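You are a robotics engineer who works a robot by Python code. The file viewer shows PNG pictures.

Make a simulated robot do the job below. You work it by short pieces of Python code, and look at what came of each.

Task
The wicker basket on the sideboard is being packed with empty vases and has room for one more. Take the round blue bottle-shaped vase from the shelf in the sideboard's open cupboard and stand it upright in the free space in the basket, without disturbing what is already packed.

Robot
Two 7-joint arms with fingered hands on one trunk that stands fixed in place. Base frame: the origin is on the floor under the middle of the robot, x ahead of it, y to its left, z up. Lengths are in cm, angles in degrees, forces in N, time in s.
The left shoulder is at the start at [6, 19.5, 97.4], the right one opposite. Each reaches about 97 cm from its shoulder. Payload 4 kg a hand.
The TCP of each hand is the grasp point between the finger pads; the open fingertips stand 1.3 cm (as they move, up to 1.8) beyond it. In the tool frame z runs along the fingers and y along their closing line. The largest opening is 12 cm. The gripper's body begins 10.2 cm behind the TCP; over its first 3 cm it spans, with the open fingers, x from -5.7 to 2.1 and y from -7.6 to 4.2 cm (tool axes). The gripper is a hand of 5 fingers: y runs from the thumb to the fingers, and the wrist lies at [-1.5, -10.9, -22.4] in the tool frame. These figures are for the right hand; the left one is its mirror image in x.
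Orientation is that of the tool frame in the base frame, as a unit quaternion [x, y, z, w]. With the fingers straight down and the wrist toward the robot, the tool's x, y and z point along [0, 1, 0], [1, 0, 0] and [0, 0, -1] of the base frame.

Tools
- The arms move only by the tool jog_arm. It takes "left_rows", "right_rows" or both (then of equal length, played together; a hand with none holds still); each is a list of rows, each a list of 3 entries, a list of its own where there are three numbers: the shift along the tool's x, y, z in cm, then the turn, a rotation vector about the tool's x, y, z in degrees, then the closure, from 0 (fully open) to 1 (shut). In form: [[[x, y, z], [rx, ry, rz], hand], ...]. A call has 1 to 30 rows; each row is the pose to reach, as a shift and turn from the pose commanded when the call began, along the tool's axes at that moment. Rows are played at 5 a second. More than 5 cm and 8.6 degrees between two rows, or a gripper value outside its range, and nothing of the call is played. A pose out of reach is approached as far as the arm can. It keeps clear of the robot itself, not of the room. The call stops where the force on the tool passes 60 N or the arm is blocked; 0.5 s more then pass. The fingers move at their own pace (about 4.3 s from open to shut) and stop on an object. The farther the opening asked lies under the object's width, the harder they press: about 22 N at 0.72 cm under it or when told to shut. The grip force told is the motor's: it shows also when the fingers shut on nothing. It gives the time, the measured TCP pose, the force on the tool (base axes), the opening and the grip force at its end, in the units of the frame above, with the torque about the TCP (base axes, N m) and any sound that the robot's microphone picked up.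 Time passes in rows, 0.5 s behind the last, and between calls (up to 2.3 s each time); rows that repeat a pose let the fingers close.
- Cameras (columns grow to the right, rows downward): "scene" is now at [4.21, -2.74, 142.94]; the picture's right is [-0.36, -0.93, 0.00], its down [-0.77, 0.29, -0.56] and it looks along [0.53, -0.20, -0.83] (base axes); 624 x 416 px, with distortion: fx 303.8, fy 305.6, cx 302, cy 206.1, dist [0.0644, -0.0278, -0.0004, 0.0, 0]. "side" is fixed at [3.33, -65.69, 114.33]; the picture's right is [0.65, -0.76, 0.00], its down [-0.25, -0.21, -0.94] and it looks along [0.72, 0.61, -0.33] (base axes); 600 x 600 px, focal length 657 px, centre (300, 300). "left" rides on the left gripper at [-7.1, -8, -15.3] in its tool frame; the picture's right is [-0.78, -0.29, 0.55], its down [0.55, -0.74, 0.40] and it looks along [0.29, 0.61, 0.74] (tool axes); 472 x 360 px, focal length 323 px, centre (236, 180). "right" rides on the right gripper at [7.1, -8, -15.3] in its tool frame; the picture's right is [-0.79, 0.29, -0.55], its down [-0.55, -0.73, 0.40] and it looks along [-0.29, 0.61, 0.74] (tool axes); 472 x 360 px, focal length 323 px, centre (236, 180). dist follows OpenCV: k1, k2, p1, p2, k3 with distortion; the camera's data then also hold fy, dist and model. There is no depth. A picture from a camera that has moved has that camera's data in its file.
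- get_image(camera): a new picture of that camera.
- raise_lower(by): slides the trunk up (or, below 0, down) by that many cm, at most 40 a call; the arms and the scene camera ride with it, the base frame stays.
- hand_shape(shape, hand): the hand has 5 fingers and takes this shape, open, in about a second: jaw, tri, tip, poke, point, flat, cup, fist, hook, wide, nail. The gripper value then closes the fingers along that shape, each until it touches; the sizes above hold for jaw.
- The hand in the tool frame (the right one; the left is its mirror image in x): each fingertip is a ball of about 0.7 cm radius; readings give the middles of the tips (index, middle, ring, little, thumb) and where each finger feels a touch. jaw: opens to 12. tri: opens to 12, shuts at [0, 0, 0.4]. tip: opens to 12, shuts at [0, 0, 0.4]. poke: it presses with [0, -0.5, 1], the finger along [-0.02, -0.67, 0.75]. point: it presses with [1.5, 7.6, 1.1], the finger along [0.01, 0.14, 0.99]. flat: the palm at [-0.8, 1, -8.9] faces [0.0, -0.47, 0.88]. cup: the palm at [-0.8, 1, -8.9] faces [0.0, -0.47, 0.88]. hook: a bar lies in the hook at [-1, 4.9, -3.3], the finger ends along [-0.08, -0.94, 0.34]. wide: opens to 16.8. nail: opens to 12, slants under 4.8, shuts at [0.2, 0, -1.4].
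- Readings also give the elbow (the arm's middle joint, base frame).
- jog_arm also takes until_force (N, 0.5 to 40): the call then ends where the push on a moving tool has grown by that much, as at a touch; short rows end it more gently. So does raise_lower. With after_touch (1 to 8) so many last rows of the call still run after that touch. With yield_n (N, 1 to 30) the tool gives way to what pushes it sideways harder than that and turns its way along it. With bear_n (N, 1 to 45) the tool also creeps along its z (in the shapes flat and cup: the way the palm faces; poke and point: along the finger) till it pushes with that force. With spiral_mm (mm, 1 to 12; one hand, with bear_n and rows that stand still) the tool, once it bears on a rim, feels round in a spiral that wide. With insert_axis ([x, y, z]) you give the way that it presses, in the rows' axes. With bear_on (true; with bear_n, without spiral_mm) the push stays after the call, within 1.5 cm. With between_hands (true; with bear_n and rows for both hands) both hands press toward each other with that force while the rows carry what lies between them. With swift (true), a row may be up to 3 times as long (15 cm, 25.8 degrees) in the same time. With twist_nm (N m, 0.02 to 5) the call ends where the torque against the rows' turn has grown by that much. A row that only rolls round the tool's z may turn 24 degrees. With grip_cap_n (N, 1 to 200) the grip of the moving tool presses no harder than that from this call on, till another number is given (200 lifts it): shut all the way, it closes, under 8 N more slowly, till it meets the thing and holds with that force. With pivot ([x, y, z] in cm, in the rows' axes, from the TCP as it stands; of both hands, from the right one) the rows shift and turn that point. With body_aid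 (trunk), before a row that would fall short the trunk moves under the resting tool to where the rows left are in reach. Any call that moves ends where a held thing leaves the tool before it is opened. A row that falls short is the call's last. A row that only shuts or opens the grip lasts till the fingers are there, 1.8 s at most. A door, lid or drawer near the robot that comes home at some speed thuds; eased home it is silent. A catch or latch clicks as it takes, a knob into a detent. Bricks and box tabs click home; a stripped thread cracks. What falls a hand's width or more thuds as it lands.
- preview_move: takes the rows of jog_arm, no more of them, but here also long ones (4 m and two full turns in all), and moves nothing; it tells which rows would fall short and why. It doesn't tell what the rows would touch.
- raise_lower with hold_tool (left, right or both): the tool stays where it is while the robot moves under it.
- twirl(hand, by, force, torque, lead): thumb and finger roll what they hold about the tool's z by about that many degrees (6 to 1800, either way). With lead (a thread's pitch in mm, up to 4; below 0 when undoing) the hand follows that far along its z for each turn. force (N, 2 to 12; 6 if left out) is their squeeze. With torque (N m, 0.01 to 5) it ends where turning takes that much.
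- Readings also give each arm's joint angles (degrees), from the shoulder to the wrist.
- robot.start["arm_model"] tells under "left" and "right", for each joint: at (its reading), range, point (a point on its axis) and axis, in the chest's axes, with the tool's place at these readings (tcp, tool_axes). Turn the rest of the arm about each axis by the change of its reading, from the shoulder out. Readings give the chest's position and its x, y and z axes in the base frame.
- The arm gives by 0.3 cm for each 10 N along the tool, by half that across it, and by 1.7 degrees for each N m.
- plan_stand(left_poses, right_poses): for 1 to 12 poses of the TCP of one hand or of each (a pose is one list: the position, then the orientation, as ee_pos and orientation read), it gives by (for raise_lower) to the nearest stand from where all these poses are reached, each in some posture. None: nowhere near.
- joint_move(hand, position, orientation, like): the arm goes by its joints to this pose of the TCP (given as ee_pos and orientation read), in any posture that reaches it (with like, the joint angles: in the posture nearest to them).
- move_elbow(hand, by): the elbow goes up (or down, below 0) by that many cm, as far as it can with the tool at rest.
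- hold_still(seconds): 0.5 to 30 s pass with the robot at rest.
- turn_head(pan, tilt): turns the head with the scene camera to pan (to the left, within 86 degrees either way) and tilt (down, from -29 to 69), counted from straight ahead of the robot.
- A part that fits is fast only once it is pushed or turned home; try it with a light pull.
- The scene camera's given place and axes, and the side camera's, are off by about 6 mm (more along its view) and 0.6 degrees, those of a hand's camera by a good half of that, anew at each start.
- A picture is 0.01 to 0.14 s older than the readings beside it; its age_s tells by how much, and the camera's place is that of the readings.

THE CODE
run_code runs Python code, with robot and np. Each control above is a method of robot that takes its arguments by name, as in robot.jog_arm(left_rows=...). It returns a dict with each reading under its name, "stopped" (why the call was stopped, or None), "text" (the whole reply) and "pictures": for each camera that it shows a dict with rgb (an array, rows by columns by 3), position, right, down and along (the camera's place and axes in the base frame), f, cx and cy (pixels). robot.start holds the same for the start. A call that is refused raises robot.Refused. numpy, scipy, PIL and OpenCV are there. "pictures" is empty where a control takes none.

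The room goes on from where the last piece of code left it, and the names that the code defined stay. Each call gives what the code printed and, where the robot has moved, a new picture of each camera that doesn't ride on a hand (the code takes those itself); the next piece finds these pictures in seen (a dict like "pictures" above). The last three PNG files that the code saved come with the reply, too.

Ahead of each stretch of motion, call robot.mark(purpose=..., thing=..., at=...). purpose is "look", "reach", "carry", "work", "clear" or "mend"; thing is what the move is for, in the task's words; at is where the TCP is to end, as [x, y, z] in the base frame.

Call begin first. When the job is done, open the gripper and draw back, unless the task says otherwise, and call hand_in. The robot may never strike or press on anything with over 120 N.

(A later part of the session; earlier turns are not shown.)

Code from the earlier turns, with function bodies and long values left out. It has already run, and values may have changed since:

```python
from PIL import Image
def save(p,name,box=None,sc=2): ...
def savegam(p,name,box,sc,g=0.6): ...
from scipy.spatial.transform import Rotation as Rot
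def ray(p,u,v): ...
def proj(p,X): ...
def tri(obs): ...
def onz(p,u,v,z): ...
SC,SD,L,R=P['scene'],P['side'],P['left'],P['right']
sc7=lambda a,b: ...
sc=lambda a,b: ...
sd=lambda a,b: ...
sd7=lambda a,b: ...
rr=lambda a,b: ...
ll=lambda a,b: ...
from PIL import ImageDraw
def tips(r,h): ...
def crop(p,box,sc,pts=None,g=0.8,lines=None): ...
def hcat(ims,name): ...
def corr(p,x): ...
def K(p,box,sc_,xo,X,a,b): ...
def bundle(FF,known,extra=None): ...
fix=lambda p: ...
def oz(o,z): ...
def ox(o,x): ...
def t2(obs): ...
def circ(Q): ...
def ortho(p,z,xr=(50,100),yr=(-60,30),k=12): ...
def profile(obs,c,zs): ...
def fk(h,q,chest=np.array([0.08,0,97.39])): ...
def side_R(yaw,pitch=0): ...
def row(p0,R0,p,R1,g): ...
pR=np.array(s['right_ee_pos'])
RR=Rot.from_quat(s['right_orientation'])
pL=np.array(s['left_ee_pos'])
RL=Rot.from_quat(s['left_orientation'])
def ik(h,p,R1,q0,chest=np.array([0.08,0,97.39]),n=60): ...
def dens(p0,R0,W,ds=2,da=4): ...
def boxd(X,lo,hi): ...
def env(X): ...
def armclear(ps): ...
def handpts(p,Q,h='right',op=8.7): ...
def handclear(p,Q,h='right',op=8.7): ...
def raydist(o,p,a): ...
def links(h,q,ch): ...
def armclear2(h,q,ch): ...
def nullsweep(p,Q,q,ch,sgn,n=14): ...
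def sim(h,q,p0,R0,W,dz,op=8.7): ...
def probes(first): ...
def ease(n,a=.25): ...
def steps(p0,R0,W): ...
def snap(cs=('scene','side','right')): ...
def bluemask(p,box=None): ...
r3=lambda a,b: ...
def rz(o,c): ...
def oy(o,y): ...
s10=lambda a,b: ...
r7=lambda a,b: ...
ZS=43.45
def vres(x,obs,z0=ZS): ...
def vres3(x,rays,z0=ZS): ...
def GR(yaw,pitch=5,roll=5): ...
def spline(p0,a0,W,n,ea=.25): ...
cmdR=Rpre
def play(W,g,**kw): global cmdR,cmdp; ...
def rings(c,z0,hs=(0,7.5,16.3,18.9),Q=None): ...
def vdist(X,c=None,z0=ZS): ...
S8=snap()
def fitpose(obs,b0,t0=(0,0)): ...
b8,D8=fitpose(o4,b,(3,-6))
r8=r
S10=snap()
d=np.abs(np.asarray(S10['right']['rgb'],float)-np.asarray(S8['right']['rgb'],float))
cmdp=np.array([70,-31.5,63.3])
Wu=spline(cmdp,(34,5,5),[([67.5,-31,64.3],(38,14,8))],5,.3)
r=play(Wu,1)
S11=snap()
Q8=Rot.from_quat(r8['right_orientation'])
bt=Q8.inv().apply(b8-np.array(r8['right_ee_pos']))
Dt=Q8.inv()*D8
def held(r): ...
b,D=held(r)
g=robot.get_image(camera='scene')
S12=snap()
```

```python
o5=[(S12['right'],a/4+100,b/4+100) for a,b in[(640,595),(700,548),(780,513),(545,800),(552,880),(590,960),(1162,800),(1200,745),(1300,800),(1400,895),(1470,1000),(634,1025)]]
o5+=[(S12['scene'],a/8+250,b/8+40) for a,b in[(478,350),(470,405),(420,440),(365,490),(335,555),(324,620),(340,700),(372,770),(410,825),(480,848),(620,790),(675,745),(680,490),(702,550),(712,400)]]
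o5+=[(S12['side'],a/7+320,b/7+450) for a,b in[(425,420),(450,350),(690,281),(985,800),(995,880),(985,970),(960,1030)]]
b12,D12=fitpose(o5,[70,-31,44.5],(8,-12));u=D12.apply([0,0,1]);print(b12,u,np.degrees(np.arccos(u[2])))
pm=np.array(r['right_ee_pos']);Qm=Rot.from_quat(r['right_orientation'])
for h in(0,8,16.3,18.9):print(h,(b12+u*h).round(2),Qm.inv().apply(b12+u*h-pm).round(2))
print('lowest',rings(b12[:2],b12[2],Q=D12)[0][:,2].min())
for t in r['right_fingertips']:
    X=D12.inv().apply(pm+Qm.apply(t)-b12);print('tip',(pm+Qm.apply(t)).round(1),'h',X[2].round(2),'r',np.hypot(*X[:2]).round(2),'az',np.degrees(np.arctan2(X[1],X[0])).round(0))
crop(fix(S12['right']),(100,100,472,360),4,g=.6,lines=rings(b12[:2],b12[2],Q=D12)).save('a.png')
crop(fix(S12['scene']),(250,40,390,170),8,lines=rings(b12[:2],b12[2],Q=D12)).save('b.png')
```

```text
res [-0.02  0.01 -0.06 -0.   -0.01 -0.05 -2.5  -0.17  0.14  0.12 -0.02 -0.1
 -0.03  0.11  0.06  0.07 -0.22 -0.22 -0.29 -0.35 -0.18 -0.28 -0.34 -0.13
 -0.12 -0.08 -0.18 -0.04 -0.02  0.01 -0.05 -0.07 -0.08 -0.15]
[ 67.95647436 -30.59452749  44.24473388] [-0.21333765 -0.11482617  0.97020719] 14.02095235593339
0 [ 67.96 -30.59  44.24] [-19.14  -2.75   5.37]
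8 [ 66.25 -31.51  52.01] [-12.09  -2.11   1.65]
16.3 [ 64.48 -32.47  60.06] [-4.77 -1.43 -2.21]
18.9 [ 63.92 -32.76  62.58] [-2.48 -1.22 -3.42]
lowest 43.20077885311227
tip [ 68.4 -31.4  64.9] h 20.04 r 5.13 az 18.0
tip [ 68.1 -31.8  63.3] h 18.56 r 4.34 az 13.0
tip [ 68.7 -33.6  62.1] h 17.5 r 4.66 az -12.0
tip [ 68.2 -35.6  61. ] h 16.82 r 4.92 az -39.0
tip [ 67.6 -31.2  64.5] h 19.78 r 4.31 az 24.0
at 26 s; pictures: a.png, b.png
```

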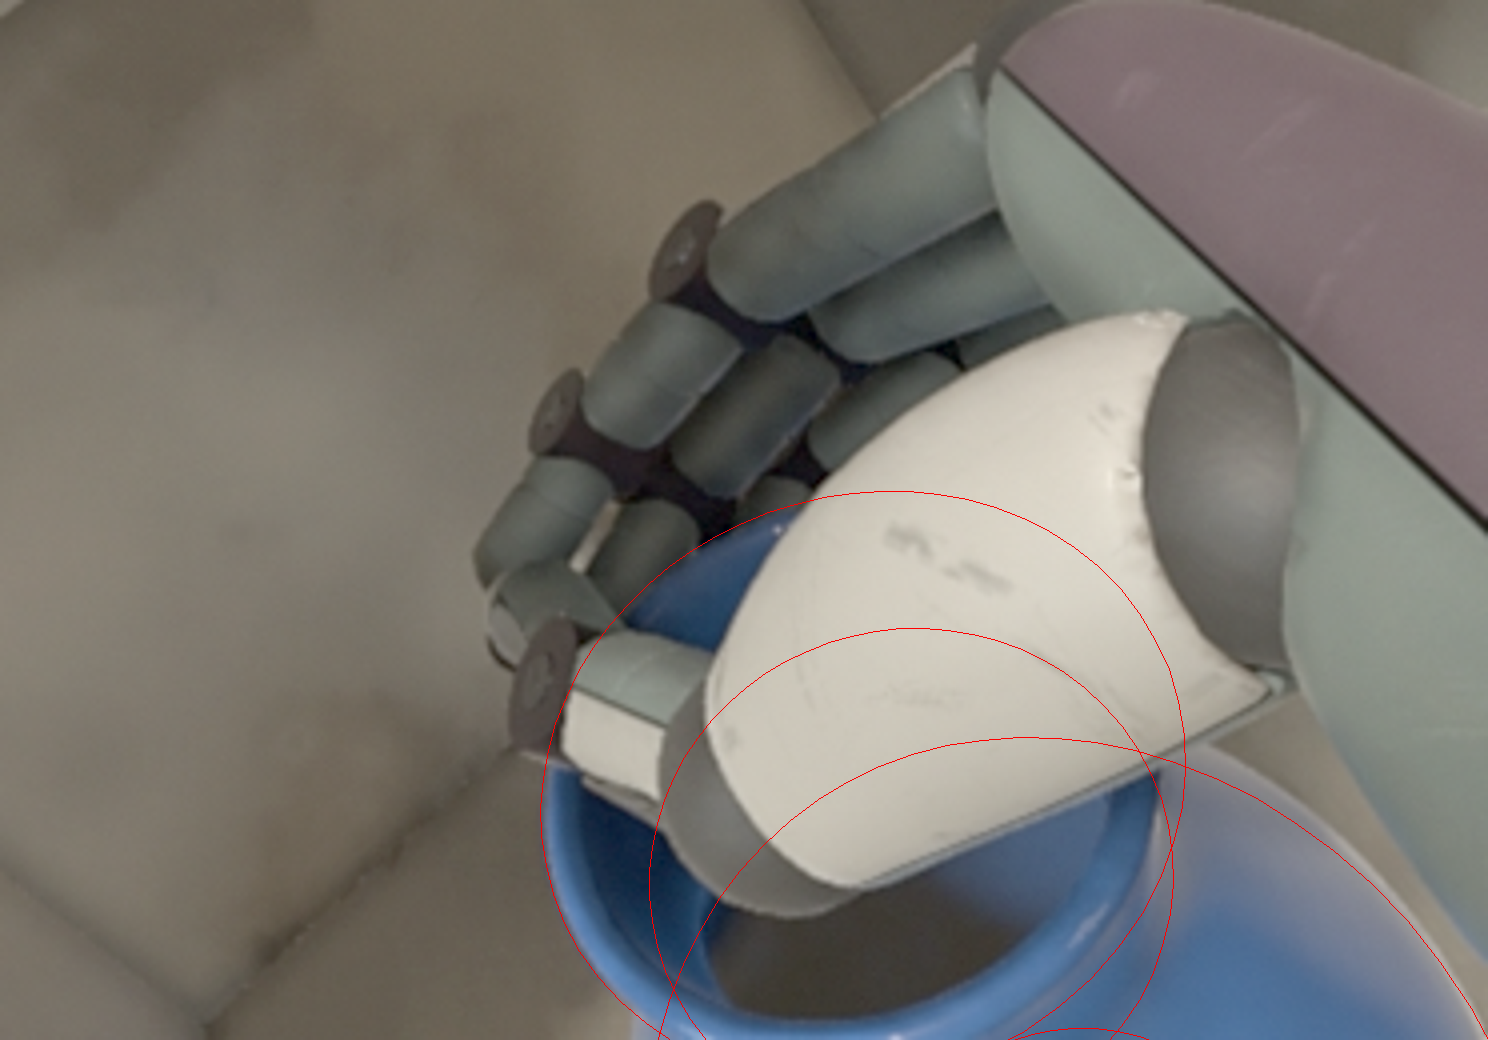

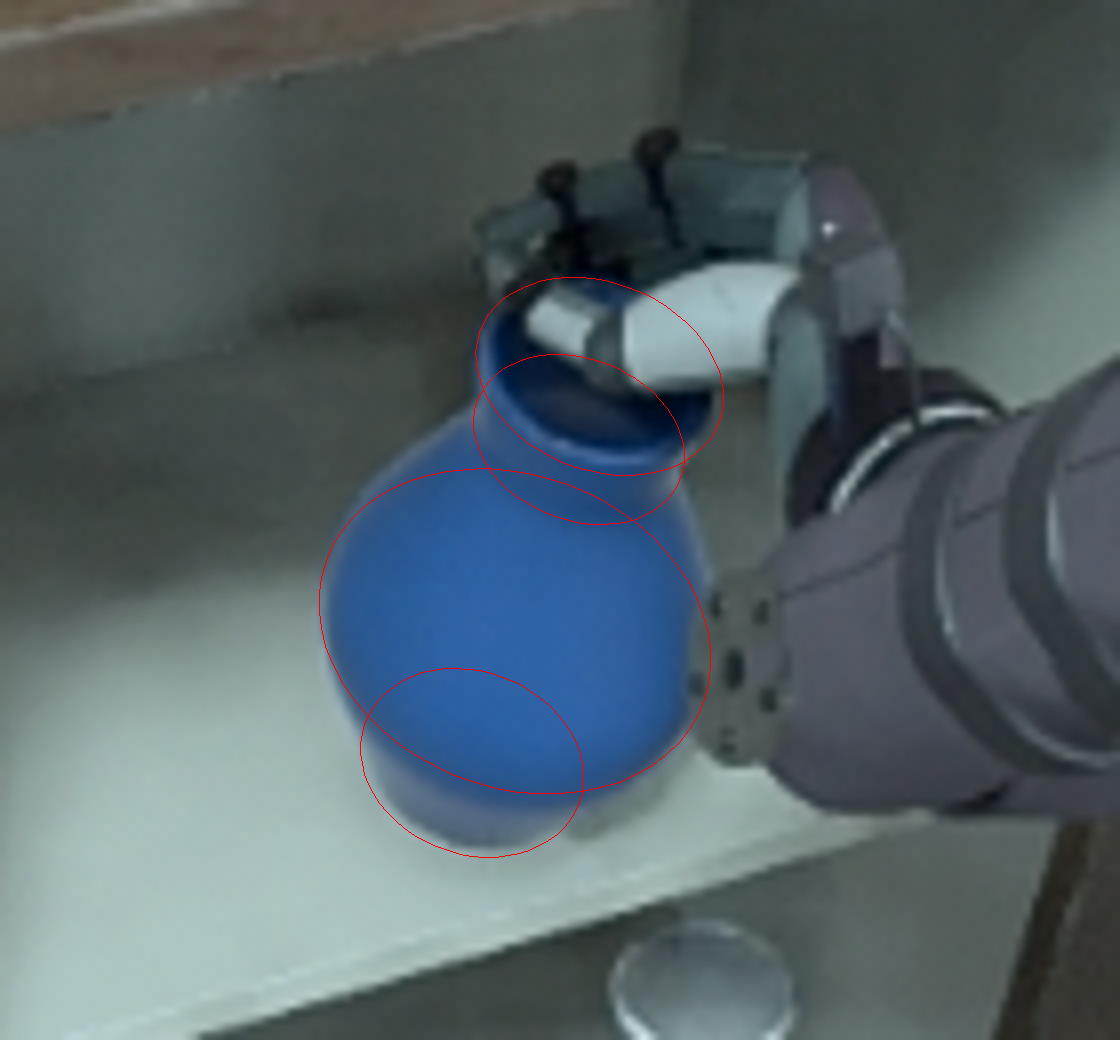

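```python
cmdp=np.array(r['right_ee_pos']);cmdR=Rot.from_quat(r['right_orientation'])
fw=-u[:2]/np.linalg.norm(u[:2]);lf_=np.array([-fw[1],fw[0]])
Wm=[]
for t in(.15,.38,.62,.82,.95,1):
    Wm.append((cmdp+np.r_[4.6*t*fw+.8*t*lf_,-.85*t**1.2],GR(38,14-2*t,8-4*t)))
e=Wm[-1][0];Qe=GR(38,12,4)
Wm+=[(e+[0,0,.4],Qe),(e+[0,0,.8],Qe),(e+[0,0,.8],Qe),(e+[0,0,.8],Qe)]
robot.mark(purpose='mend',thing='blue vase',at=[float(round(a,1)) for a in Wm[-1][0]])
r=play(Wm,[.78,.78,.78,.76,.74,.70,.65,.6,.3,0])
S13=snap()
c5=np.array([68.05,-30.56])
crop(fix(S13['right']),(100,100,472,360),4,tips(r,'right'),g=.6,lines=rings(c5,ZS)).save('a.png')
crop(fix(S13['scene']),(250,40,390,170),8,lines=rings(c5,ZS)).save('b.png')
crop(fix(S13['side']),(340,450,520,600),7,g=.6,lines=rings(c5,ZS)).save('c.png')
```

```text
time: 29.7
right_ee_pos: [71.18, -28.05, 64.28]
right_orientation: [0.725, 0.279, 0.602, -0.184]
right_force: [0.1, -0.2, -0.2]
right_mean force: [-0.06, 0.03, -0.11]
right_torque: [0.0, 0.0, 0.0]
right_finger_gap: 11.67
right_grasp_force: 0.1
right_shape: jaw
right_fingertips: [[0.66, 6.73, 0.47], [-1.02, 6.64, 0.46], [-2.79, 6.7, -0.08], [-4.21, 6.68, -1.64], [-0.05, -6.64, 0.07]]
right_joint angles: [24.9, 20.3, 19.7, 118.9, -6.0, -40.9, 56.7]
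right_elbow: [20.53, -35.26, 91.69]
right joints allow a turn about the tool's z of: [40.0, -300.0]
trunk travel left (down, up): [-5.7, 53.3]
chest position: [0.23, -0.01, 63.5]
chest axes: [[1.0, 0.0, -0.0013], [0.0, 1.0, 0.0001], [0.0013, -0.0001, 1.0]]
head pan, tilt: [-20.8, 55.5]
stopped None
at 30 s; pictures: scene, side, a.png, b.png, c.png
```

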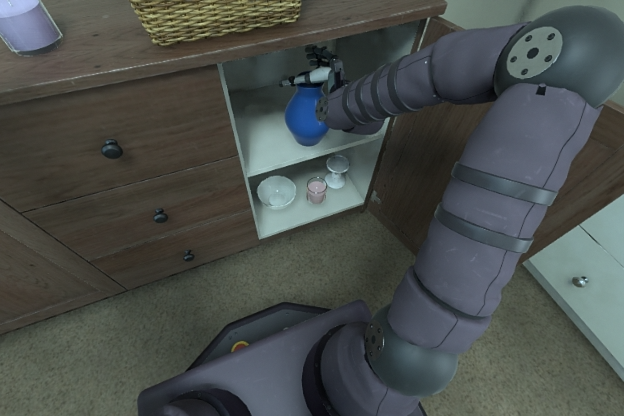

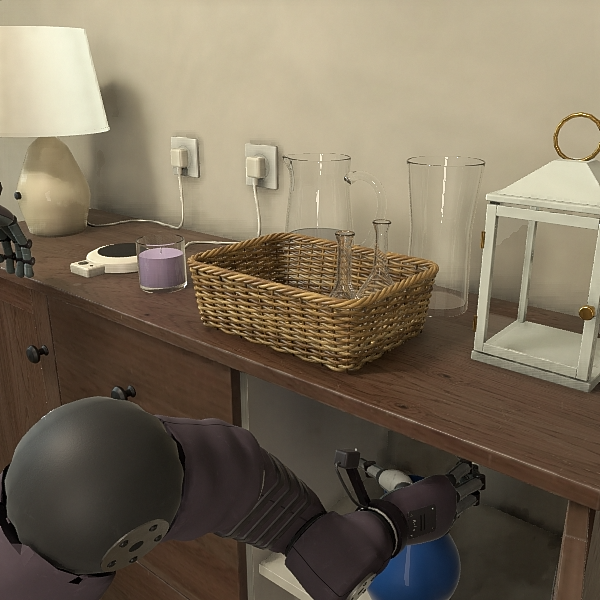

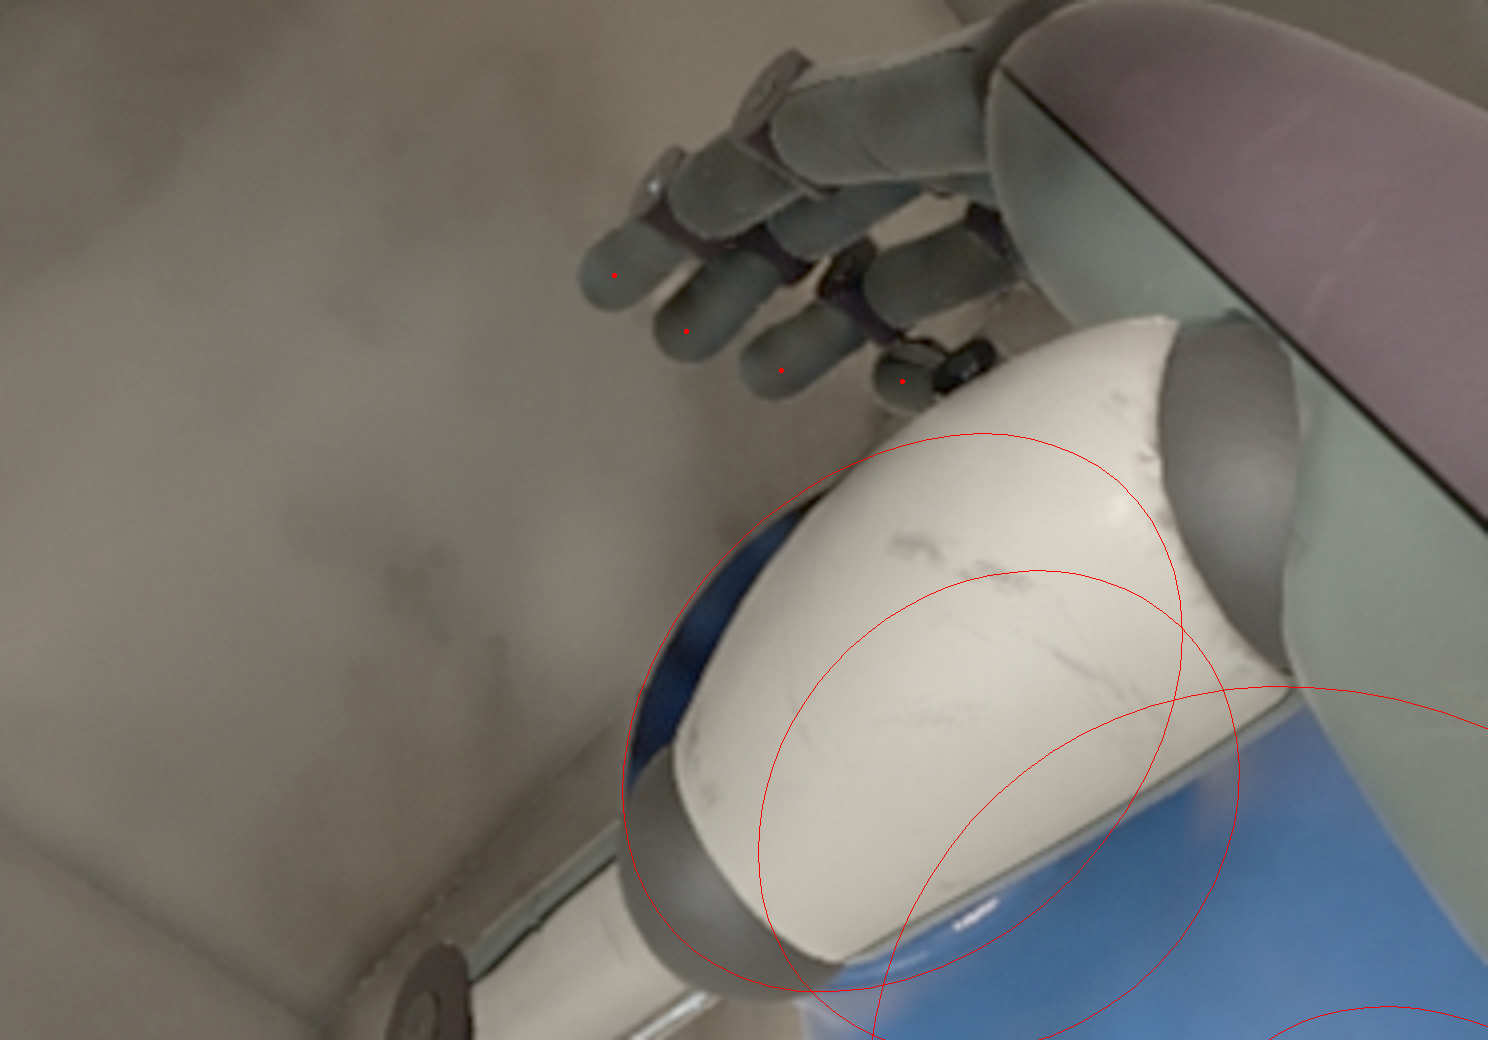

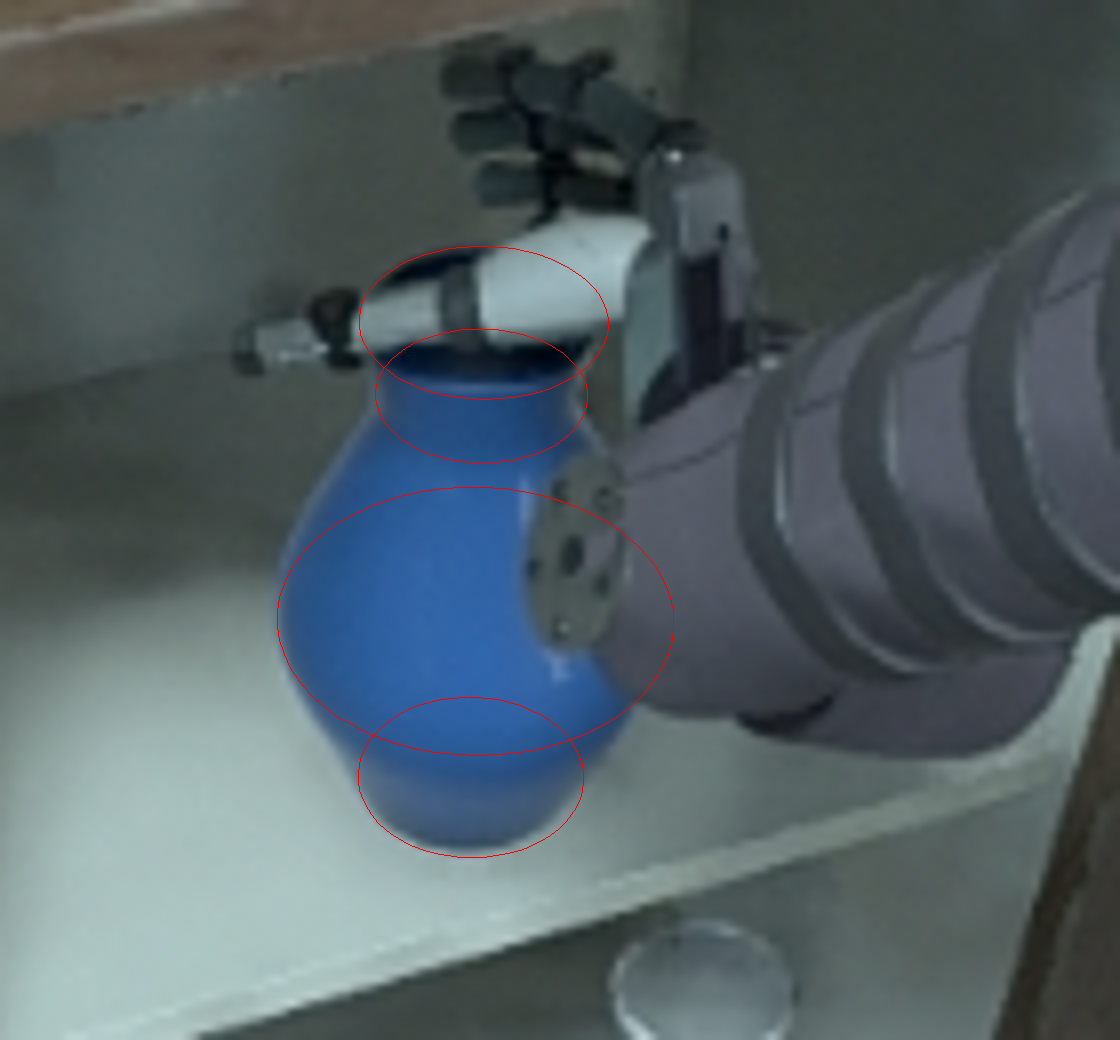

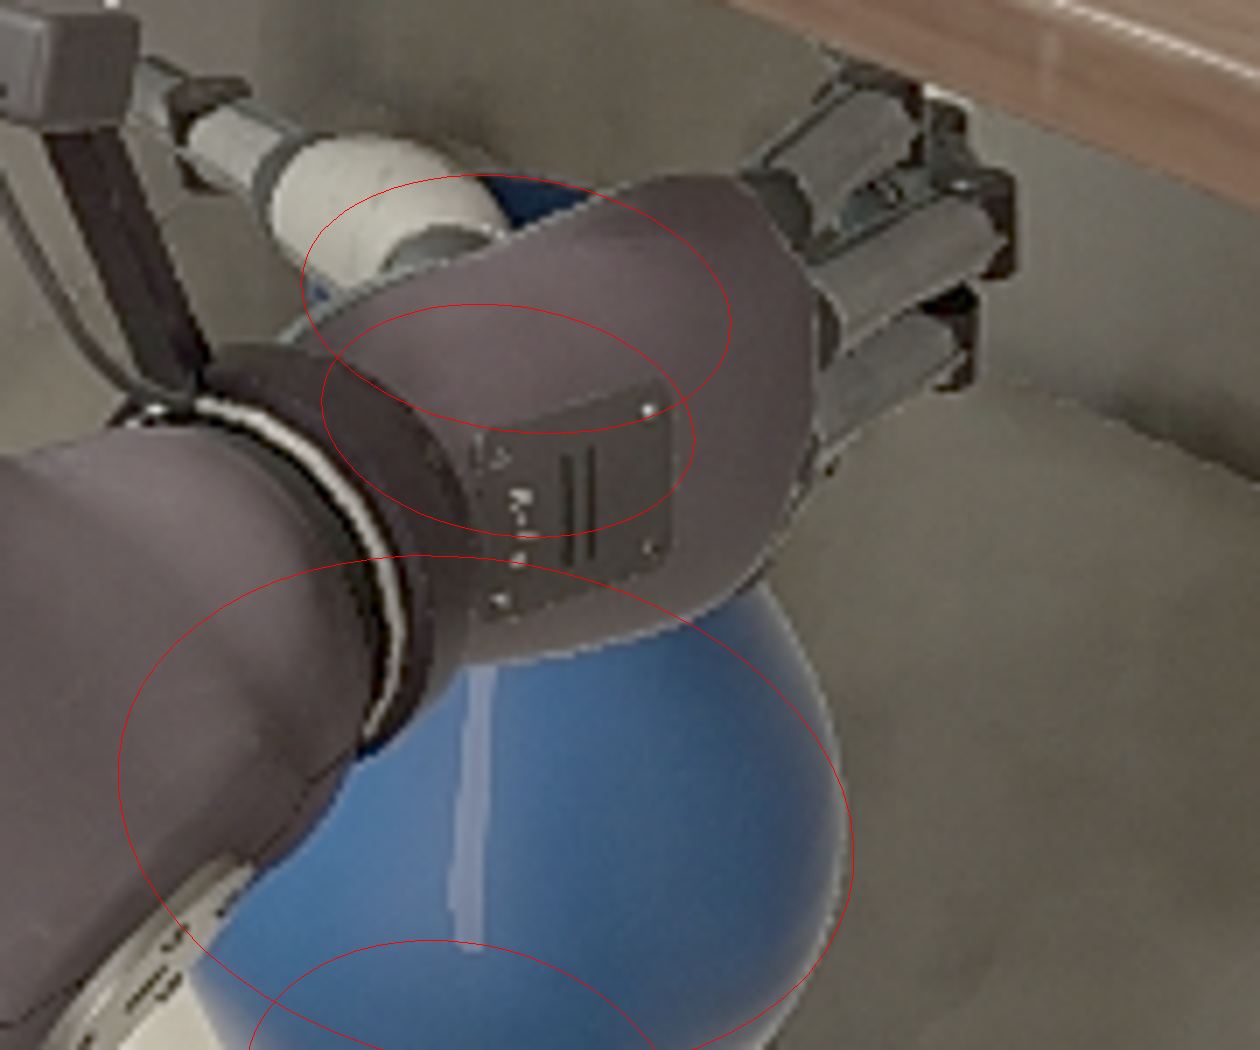

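```python
def toolcam(p,pos,Q,mirror=False):
    q=fix(p);o=dict(q);m=np.array([-1,1,1]) if mirror else 1
    o['position']=Q.inv().apply(np.array(q['position'])-pos)*m
    for k in('right','down','along'):o[k]=Q.inv().apply(q[k])*m
    return o
p13=np.array(r['right_ee_pos']);Q13=Rot.from_quat(r['right_orientation'])
tSD=toolcam(SD,pR,RR);tSC=toolcam(SC,pR,RR);tR=toolcam(R,pR,RR);tSDl=toolcam(SD,pL,RL,True);tSCl=toolcam(SC,pL,RL,True)
tSC13=toolcam(S13['scene'],p13,Q13);tSD13=toolcam(S13['side'],p13,Q13)
a_=lambda a,b:(tSD,a/2.5,b/2.5);b_=lambda a,b:(tSC,a/2.5,b/2.5);c_=lambda a,b:(tR,a/4+100,b/4+100);d_=lambda a,b:(tSDl,a/2.5,b/2.5)
e_=lambda a,b:(tSC13,a/8+250,b/8+40);f_=lambda a,b:(tSD13,a/7+340,b/7+450)
J={'tIP':[a_(886,388),b_(999,222),d_(360,277),e_(340,328),f_(205,135)],
'tMCP':[a_(916,250),b_(1001,165),c_(728,872),d_(382,190),e_(462,305)],
'tBase':[a_(948,88),c_(1265,495),d_(416,80)],
'iDIP':[a_(1082,372),c_(668,225),d_(557,279)],
'iPIP':[a_(1075,285),c_(790,140),d_(550,220)],
'iMCP':[c_(1020,95),d_(505,125),f_(715,190)]}
JJ={}
for k,v in J.items():JJ[k]=tri(v)[0];print(k,*tri(v))
def rd(o,X):
    a,d=ray(*o);return np.linalg.norm(np.cross(X-a,d)).round(2)
def rl(o,A,B):
    c,d=ray(*o);a=(B-A)/np.linalg.norm(B-A);n=np.cross(d,a);n/=np.linalg.norm(n)
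    t=np.linalg.lstsq(np.c_[a,-d],c-A,rcond=None)[0];return (c+d*t[1]).round(2),abs((c-A)@n).round(2)
print('metacarpal',[rl(o,JJ['tMCP'],JJ['tBase']) for o in[a_(955,225),a_(975,175),a_(988,110),a_(882,180),c_(900,430),c_(1050,850)]])
print('prox',[rl(o,JJ['tIP'],JJ['tMCP']) for o in[a_(928,350),a_(942,290)]])
# profile view with grid in plane x=0
ln=[np.array([[0,y,z] for z in np.linspace(-14,2,5)]) for y in range(-8,10,2)]+[np.array([[0,y,z] for y in np.linspace(-8,8,5)]) for z in range(-14,4,2)]
hcat([crop(tSD,(320,0,520,220),4,lines=ln,g=.6),crop(tSDl,(95,0,250,150),5.8,lines=ln,g=.6)],'a.png')
o6=[(S13['right'],a/4+100,b/4+100) for a,b in[(628,780),(650,680),(700,595),(780,520),(803,1020)]]
o6+=[(S13['scene'],a/8+250,b/8+40) for a,b in[(368,395),(335,460),(295,540),(280,620),(310,715),(355,780),(470,853),(590,780),(625,725),(580,395),(600,440)]]
o6+=[(S13['side'],a/7+340,b/7+450) for a,b in[(520,176),(790,635),(830,730),(845,850),(820,970),(205,985)]]
b13,D13=fitpose(o6,[68.1,-30.5,43.45]);print(b13,D13.apply([0,0,1]),b13+D13.apply([0,0,16.3]))
```

```text
tIP [ 0.26 -5.71 -2.33] [0.07, 0.15, 0.1, 0.18, 0.07]
tMCP [ 0.52 -4.35 -6.07] [0.25, 0.26, 0.09, 0.16, 0.29]
tBase [  0.77  -2.19 -10.95] [0.28, 0.13, 0.24]
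iDIP [ 0.77  6.59 -1.62] [0.18, 0.19, 0.04]
iPIP [ 0.92  6.15 -4.64] [0.07, 0.08, 0.02]
iMCP [ 1.57  2.69 -9.27] [0.1, 0.04, 0.07]
metacarpal [(array([-0.35, -3.29, -6.9 ]), np.float64(1.12)), (array([-0.48, -2.54, -8.27]), np.float64(1.36)), (array([ -0.35,  -1.78, -10.06]), np.float64(1.31)), (array([ 1.61, -4.26, -8.14]), np.float64(1.25)), (array([ 2.21, -1.92, -9.15]), np.float64(1.8)), (array([-0.09, -4.11, -8.77]), np.float64(1.14))]
prox [(array([-0.5 , -4.7 , -3.46]), np.float64(1.02)), (array([-0.47, -4.04, -5.11]), np.float64(1.13))]
res [-0.12 -0.08 -0.01 -0.05 -0.09  0.05  0.03 -0.11 -0.18 -0.2  -0.24 -0.03
 -0.18 -0.33 -0.1  -0.01  0.02 -0.17 -0.14 -0.19 -0.08 -0.52]
[ 68.34698138 -30.67029833  43.43081198] [-0.02298591  0.02039025  0.99952783] [ 67.97231102 -30.33793733  59.72311563]
at 30 s; pictures: a.png
```

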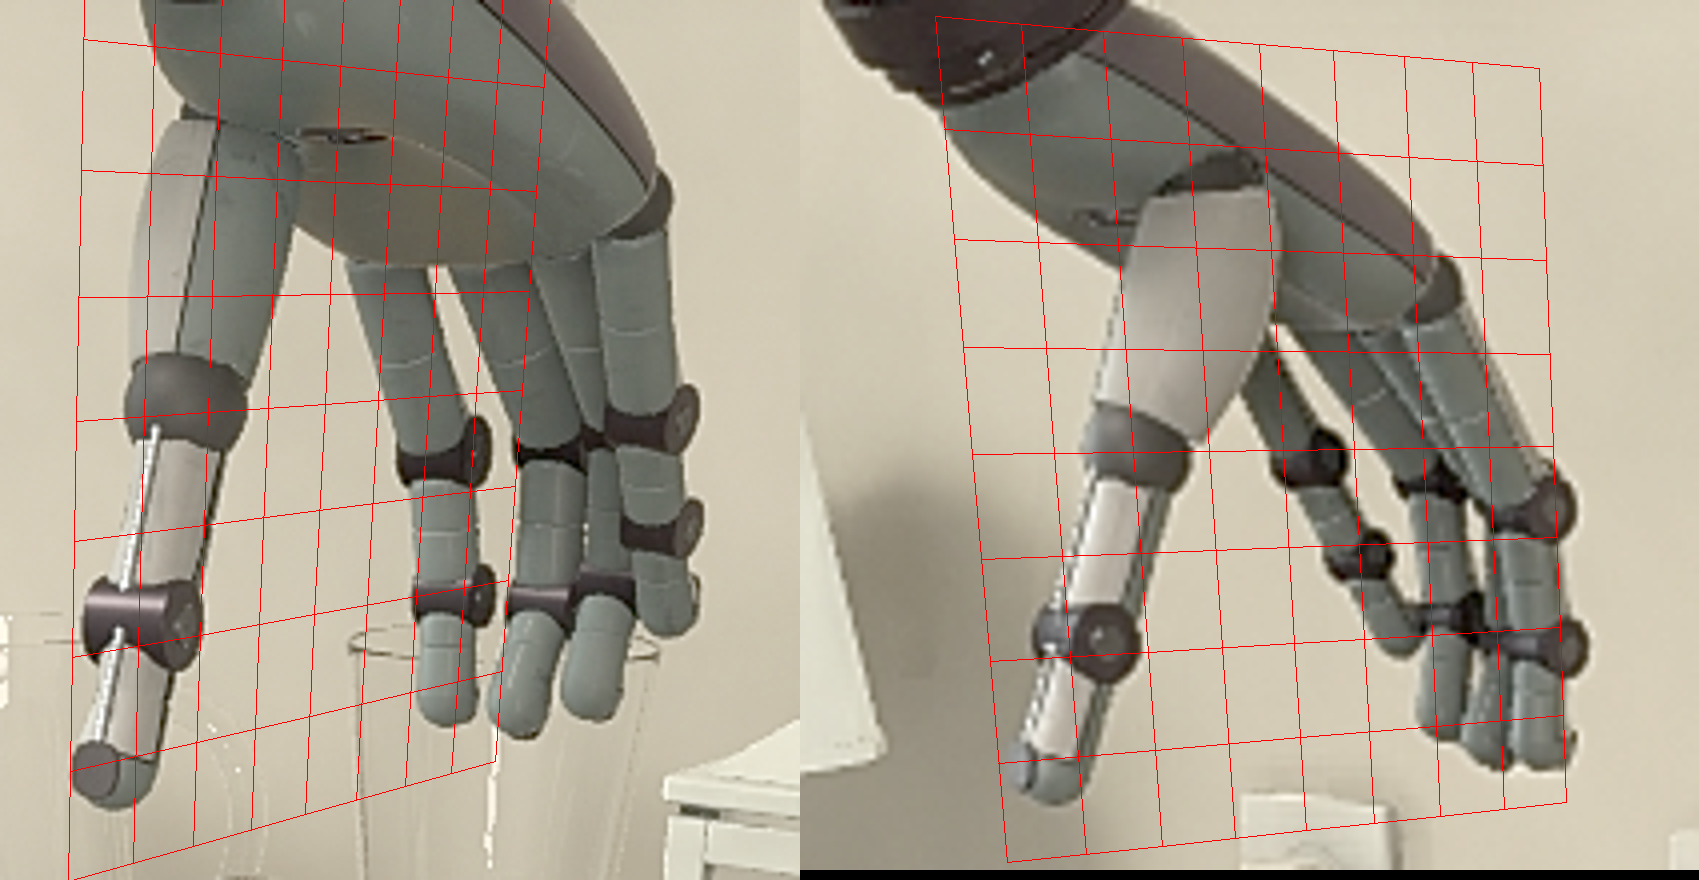

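```python
def onx(o,x):
    a,d=ray(*o);return a+d*(x-a[0])/d[0]
st={11.99:dict(tMCP=(728,872),iPIP=(790,140),iDIP=(668,225),tips=((6.7,.5),(-6.7,.15))),
 5.84:dict(tMCP=(757,912),tIP=(490,940),iPIP=(770,190),iDIP=(635,305),tips=((3.61,.48),(-3.39,.37))),
 4.24:dict(tMCP=(765,897),tIP=(520,865),iPIP=(762,213),iDIP=(625,338),tips=((2.84,.31),(-2.31,.28))),
 0.86:dict(tMCP=(768,800),tIP=(570,700),iPIP=(725,285),iDIP=(590,435),tips=((.89,.3),(.15,-.14)))}
H={}
for g,d in st.items():
    H[g]={k:onx(c_(*d[k]),JJ[k][0]) if k in d else JJ[k] for k in JJ}
    H[g]['iT']=np.r_[.55,d['tips'][0]];H[g]['tT']=np.r_[0,d['tips'][1]]
    print(g,{k:v[1:].round(2).tolist() for k,v in H[g].items()})
def seg(c,A,B):
    t=np.clip((c-A)@(B-A)/((B-A)@(B-A)),0,1);X=A+t*(B-A);return np.linalg.norm(c-X),np.degrees(np.arctan2((X-c)[1],(X-c)[0]))
SG=[('tBase','tMCP',1.35),('tMCP','tIP',.95),('tIP','tT',.75),('iMCP','iPIP',.85),('iPIP','iDIP',.75),('iDIP','iT',.7)]
gs=sorted(H)
def hand_at(g):return {k:np.array([np.interp(g,gs,[H[a][k][i] for a in gs]) for i in(1,2)]) for k in H[gs[0]]}
ims=[]
for g in(12,5.84,4.24,3,2):
    h=hand_at(g);print('gap',g)
    im=Image.new('RGB',(340,340),'white');dr=ImageDraw.Draw(im);T_=lambda p:(170+p[0]*20,60-p[1]*20)
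    for a,b_2,rad in SG:
        for t in np.linspace(0,1,20):
            x,y=T_(h[a]+(h[b_2]-h[a])*t);dr.ellipse([x-rad*20,y-rad*20,x+rad*20,y+rad*20],fill='gray')
    dr.line([T_((3,-7.85)),T_((-3,-11))],fill='black')
    for z in(.3,-1,-2,-3,-3.5,-4,-4.5,-5):
        ys=np.linspace(-2,3,101);v=[min(seg(np.array([y,z]),h[a],h[b_2])[0]-rad for a,b_2,rad in SG) for y in ys];i=int(np.argmax(v))
        print('  z',z,'y',ys[i].round(2),'r',round(v[i],2),[(round(float(seg(np.array([ys[i],z]),h[a],h[b_2])[0]-rad),1),int(seg(np.array([ys[i],z]),h[a],h[b_2])[1])) for a,b_2,rad in SG])
    x,y=T_((.4,-3.9));dr.ellipse([x-66,y-66,x+66,y+66],outline='blue');ims.append(im)
hcat(ims,'a.png')
```

```text
11.99 {'tIP': [-5.71, -2.33], 'tMCP': [-4.29, -5.93], 'tBase': [-2.19, -10.95], 'iDIP': [6.66, -1.32], 'iPIP': [6.19, -4.52], 'iMCP': [2.69, -9.27], 'iT': [6.7, 0.5], 'tT': [-6.7, 0.15]}
5.84 {'tIP': [-4.56, -1.68], 'tMCP': [-4.66, -6.41], 'tBase': [-2.19, -10.95], 'iDIP': [4.98, -1.1], 'iPIP': [5.25, -4.35], 'iMCP': [2.69, -9.27], 'iT': [3.61, 0.48], 'tT': [-3.39, 0.37]}
4.24 {'tIP': [-3.75, -1.84], 'tMCP': [-4.54, -6.48], 'tBase': [-2.19, -10.95], 'iDIP': [4.26, -1.14], 'iPIP': [4.81, -4.3], 'iMCP': [2.69, -9.27], 'iT': [2.84, 0.31], 'tT': [-2.31, 0.28]}
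0.86 {'tIP': [-1.71, -1.85], 'tMCP': [-3.69, -6.28], 'tBase': [-2.19, -10.95], 'iDIP': [2.4, -1.06], 'iPIP': [3.68, -3.87], 'iMCP': [2.69, -9.27], 'iT': [0.89, 0.3], 'tT': [0.15, -0.14]}
gap 12
  z 0.3 y 0.35 r 5.64 [(6.4, -126), (5.7, -156), (5.9, -158), (6.7, -39), (5.8, -14), (5.6, -1)]
  z -1 y 0.55 r 5.34 [(5.6, -134), (5.4, -158), (5.6, -168), (5.8, -36), (5.3, -8), (5.4, -1)]
  z -2 y 0.7 r 5.0 [(5.0, -141), (5.1, -158), (5.7, -177), (5.1, -36), (5.0, -8), (5.3, 6)]
  z -3 y 0.7 r 4.44 [(4.4, -149), (4.8, -158), (5.7, 174), (4.5, -36), (4.9, -8), (5.5, 15)]
  z -3.5 y 0.7 r 4.18 [(4.2, -154), (4.6, -158), (5.8, 169), (4.2, -36), (4.8, -8), (5.6, 20)]
  z -4 y 0.65 r 3.92 [(4.0, -157), (4.4, -158), (5.8, 165), (3.9, -36), (4.8, -5), (5.9, 24)]
  z -4.5 y 0.55 r 3.67 [(3.7, -157), (4.1, -163), (5.9, 160), (3.7, -36), (4.9, 0), (6.2, 27)]
  z -5 y 0.5 r 3.43 [(3.4, -157), (3.9, -169), (6.0, 156), (3.4, -36), (5.0, 4), (6.5, 30)]
gap 5.84
  z 0.3 y 0.15 r 2.76 [(6.9, -125), (4.2, -157), (2.8, 178), (6.1, -42), (4.3, -16), (2.8, 2)]
  z -1 y 0.15 r 3.05 [(5.9, -131), (3.8, -171), (3.0, 158), (5.3, -33), (4.1, -1), (3.1, 23)]
  z -2 y 0.2 r 3.52 [(5.2, -137), (3.8, 178), (3.5, 150), (4.7, -27), (4.1, 4), (3.5, 36)]
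  z -3 y 0.35 r 3.99 [(4.7, -145), (4.0, 178), (4.2, 150), (4.1, -27), (4.0, 4), (4.0, 40)]
  z -3.5 y 0.3 r 3.93 [(4.4, -149), (4.0, 178), (4.4, 150), (3.9, -27), (4.1, 4), (4.4, 40)]
  z -4 y 0.15 r 3.81 [(4.0, -151), (3.8, 178), (4.5, 150), (3.8, -27), (4.3, 4), (4.8, 40)]
  z -4.5 y 0.05 r 3.69 [(3.7, -151), (3.7, 178), (4.7, 148), (3.7, -27), (4.4, 4), (5.2, 40)]
  z -5 y 0.05 r 3.46 [(3.5, -151), (3.7, 178), (4.9, 144), (3.5, -27), (4.5, 7), (5.6, 40)]
gap 4.24
  z 0.3 y 0.3 r 1.84 [(7.0, -125), (3.6, -152), (1.9, -179), (5.6, -45), (3.5, -19), (1.8, 0)]
  z -1 y 0.3 r 2.16 [(6.0, -131), (3.2, -168), (2.2, 153), (4.7, -36), (3.2, -1), (2.2, 27)]
  z -2 y 0.35 r 2.7 [(5.3, -137), (3.2, 177), (2.7, 145), (4.2, -27), (3.2, 9), (2.7, 42)]
  z -3 y 0.4 r 3.33 [(4.7, -144), (3.3, 170), (3.3, 145), (3.7, -23), (3.4, 9), (3.4, 44)]
  z -3.5 y 0.4 r 3.42 [(4.4, -148), (3.4, 170), (3.6, 145), (3.5, -23), (3.5, 9), (3.7, 44)]
  z -4 y 0.3 r 3.4 [(4.1, -152), (3.4, 170), (3.8, 145), (3.4, -23), (3.6, 9), (4.1, 44)]
  z -4.5 y 0.15 r 3.34 [(3.7, -152), (3.3, 170), (4.0, 145), (3.4, -23), (3.9, 9), (4.6, 44)]
  z -5 y 0.0 r 3.28 [(3.4, -152), (3.3, 170), (4.2, 139), (3.3, -23), (4.1, 9), (5.0, 44)]
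gap 3
  z 0.3 y 0.4 r 1.02 [(6.8, -124), (3.1, -147), (1.1, -174), (5.1, -48), (2.7, -23), (1.0, 0)]
  z -1 y 0.45 r 1.42 [(5.8, -130), (2.6, -166), (1.4, 148), (4.2, -38), (2.4, -1), (1.4, 37)]
  z -2 y 0.5 r 2.07 [(5.1, -137), (2.6, 177), (2.1, 141), (3.6, -28), (2.5, 15), (2.1, 45)]
  z -3 y 0.5 r 2.7 [(4.5, -144), (2.7, 164), (2.7, 141), (3.2, -18), (2.7, 15), (2.8, 45)]
  z -3.5 y 0.5 r 2.85 [(4.2, -148), (2.9, 164), (3.0, 141), (3.1, -18), (2.8, 15), (3.2, 45)]
  z -4 y 0.45 r 2.94 [(3.9, -152), (2.9, 164), (3.3, 141), (2.9, -18), (3.0, 15), (3.6, 45)]
  z -4.5 y 0.3 r 2.92 [(3.6, -155), (2.9, 164), (3.5, 141), (2.9, -18), (3.3, 15), (4.0, 45)]
  z -5 y 0.15 r 2.91 [(3.2, -155), (2.9, 164), (3.7, 134), (2.9, -18), (3.6, 15), (4.5, 48)]
gap 2
  z 0.3 y -2.0 r 0.42 [(5.6, -106), (1.2, -100), (0.4, -42), (6.6, -35), (4.5, -15), (2.8, 0)]
  z -1 y 0.6 r 0.88 [(5.7, -130), (2.2, -164), (0.9, 141), (3.7, -41), (1.7, -1), (0.9, 46)]
  z -2 y 0.65 r 1.59 [(5.0, -136), (2.1, 177), (1.6, 137), (3.1, -30), (1.8, 19), (1.6, 46)]
  z -3 y 0.55 r 2.19 [(4.3, -143), (2.2, 160), (2.2, 137), (2.8, -16), (2.2, 19), (2.4, 46)]
  z -3.5 y 0.55 r 2.38 [(4.0, -147), (2.4, 160), (2.5, 137), (2.7, -14), (2.4, 19), (2.8, 46)]
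  z -4 y 0.55 r 2.54 [(3.7, -152), (2.5, 160), (2.9, 137), (2.6, -14), (2.6, 19), (3.1, 49)]
  z -4.5 y 0.4 r 2.57 [(3.4, -157), (2.6, 160), (3.1, 136), (2.6, -14), (2.9, 19), (3.6, 52)]
  z -5 y 0.25 r 2.59 [(3.1, -158), (2.6, 160), (3.4, 130), (2.6, -14), (3.2, 19), (4.1, 54)]
at 30 s; pictures: a.png
```

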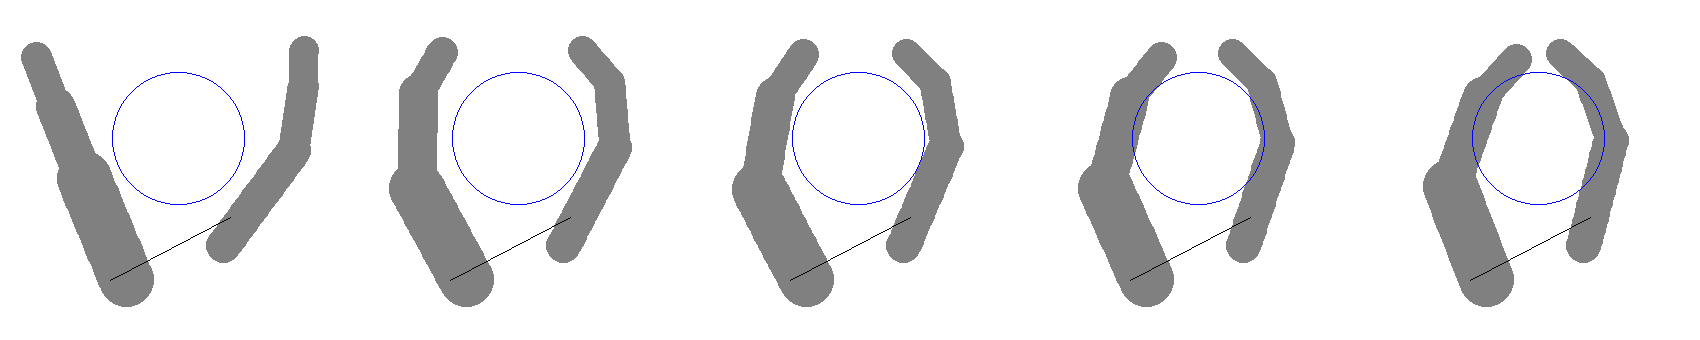

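```python
c6=np.array([68.05,-30.42])
Qg=GR(38,10,7)
def tcp_for(ct,z,Q,c=c6): return np.r_[c,z]-Q.apply(ct)
pg=tcp_for([0,.55,-3.45],ZS+16.4,Qg);print(pg)
cmdp=np.array(r['right_ee_pos'])
print('now',Q13.inv().apply(np.r_[c6,62.4]-cmdp))
Wd=spline(cmdp,(38,12,4),[(tcp_for([0,.75,-2.7],63.6,GR(38,11,5)),(38,11,5)),(tcp_for([0,.7,-2.6],61.2,Qg),(38,10,7)),(pg,(38,10,7))],8)
for p,Q in Wd:
    X=np.concatenate([np.linspace(H[11.99][a],H[11.99][b],12) for a,b,_ in SG]);rad=np.repeat([x[2] for x in SG],12)
    d=(vdist(p+Q.apply(X),c6)-rad).reshape(6,12).min(1)
    palm=np.array([[x,1+.88*t,-8.9+.47*t] for x in(-5,-3,-1,1.5) for t in(-2,0,2)])
    print(p.round(1),d.round(1),(vdist(p+Q.apply(np.array(r['right_fingertips'])),c6)-.7).round(1),vdist(p+Q.apply(palm),c6).min().round(1),(p+Q.apply([8.4,-7,-13.8])).round(1))
```

```text
[ 70.38207315 -27.90522724  59.18490396]
now [-2.64175106 -0.24974885 -3.45064876]
[ 70.9 -28.1  64.1] [2.  1.9 2.2 3.7 3.6 3.8] [4.1 3.2 2.8 2.7 3.2] 1.7 [ 56.8 -29.4  74.7]
[ 70.1 -28.1  63.6] [1.8 1.8 2.1 3.1 2.9 3. ] [3.3 2.5 2.3 2.3 3.2] 2.0 [ 55.9 -29.5  74. ]
[ 69.7 -28.2  63. ] [1.4 1.5 1.9 2.5 2.2 2.3] [2.6 2.  2.3 2.1 3.2] 2.3 [ 55.4 -29.6  73.2]
[ 69.6 -28.3  62. ] [0.9 1.1 1.8 1.8 1.6 1.8] [2.3 2.2 2.4 1.9 3.3] 1.9 [ 55.2 -29.6  72. ]
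[ 69.6 -28.3  61. ] [0.7 1.1 2.  1.  1.1 1.4] [2.1 2.5 2.2 1.5 3.5] 2.0 [ 55.1 -29.6  70.8]
[ 69.7 -28.2  60.1] [0.9 1.3 2.2 0.5 0.9 1.5] [2.3 2.6 1.9 1.1 3.2] 1.6 [ 55.2 -29.5  69.9]
[ 70.2 -28.   59.4] [0.8 1.1 2.  0.2 0.9 1.9] [2.9 2.7 1.7 0.9 3. ] 0.9 [ 55.6 -29.3  69.2]
[ 70.4 -27.9  59.2] [0.6 1.  1.9 0.1 1.  2.1] [3.1 2.7 1.7 0.8 2.9] 0.7 [ 55.8 -29.2  69. ]
at 30 s; pictures: none, as the robot has not moved
```

```python
pg=tcp_for([0,.35,-3.4],ZS+16.4,Qg)
Wd=spline(cmdp,(38,12,4),[(tcp_for([0,.6,-2.7],63.6,GR(38,11,5)),(38,11,5)),(tcp_for([0,.6,-2.6],61.2,Qg),(38,10,7)),(pg,(38,10,7))],8)
robot.mark(purpose='mend',thing='blue vase',at=[float(round(a,1)) for a in pg])
r=play(Wd,0)
S14=snap()
def show(S,b,D=None):
    crop(fix(S['right']),(100,100,472,360),4,tips(r,'right'),g=.6,lines=rings(b[:2],b[2],Q=D)).save('a.png')
    crop(fix(S['scene']),(250,40,390,170),8,lines=rings(b[:2],b[2],Q=D)).save('b.png')
    crop(fix(S['side']),(340,450,520,600),7,g=.6,lines=rings(b[:2],b[2],Q=D)).save('c.png')
show(S14,np.r_[c6,ZS])
```

```text
time: 31.7
right_ee_pos: [70.61, -28.22, 59.15]
right_orientation: [0.707, 0.292, 0.62, -0.171]
right_force: [0.4, 0.0, 0.0]
right_torque: [0.02, 0.0, -0.03]
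right_finger_gap: 11.63
right_grasp_force: 0.1
right_shape: jaw
right_fingertips: [[0.66, 6.73, 0.47], [-1.02, 6.64, 0.46], [-2.79, 6.7, -0.08], [-4.32, 6.81, -1.62], [-0.05, -6.64, 0.07]]
right_joint angles: [27.7, 27.3, 19.0, 121.4, -12.4, -52.7, 56.5]
right_elbow: [23.75, -37.17, 88.42]
right joints allow a turn about the tool's z of: [200.0, -280.0]
trunk travel left (down, up): [-5.7, 53.3]
chest position: [0.24, -0.01, 63.5]
chest axes: [[1.0, 0.0, -0.0014], [0.0, 1.0, 0.0001], [0.0014, -0.0001, 1.0]]
head pan, tilt: [-20.8, 55.5]
stopped None
at 32 s; pictures: scene, side, a.png, b.png, c.png
```

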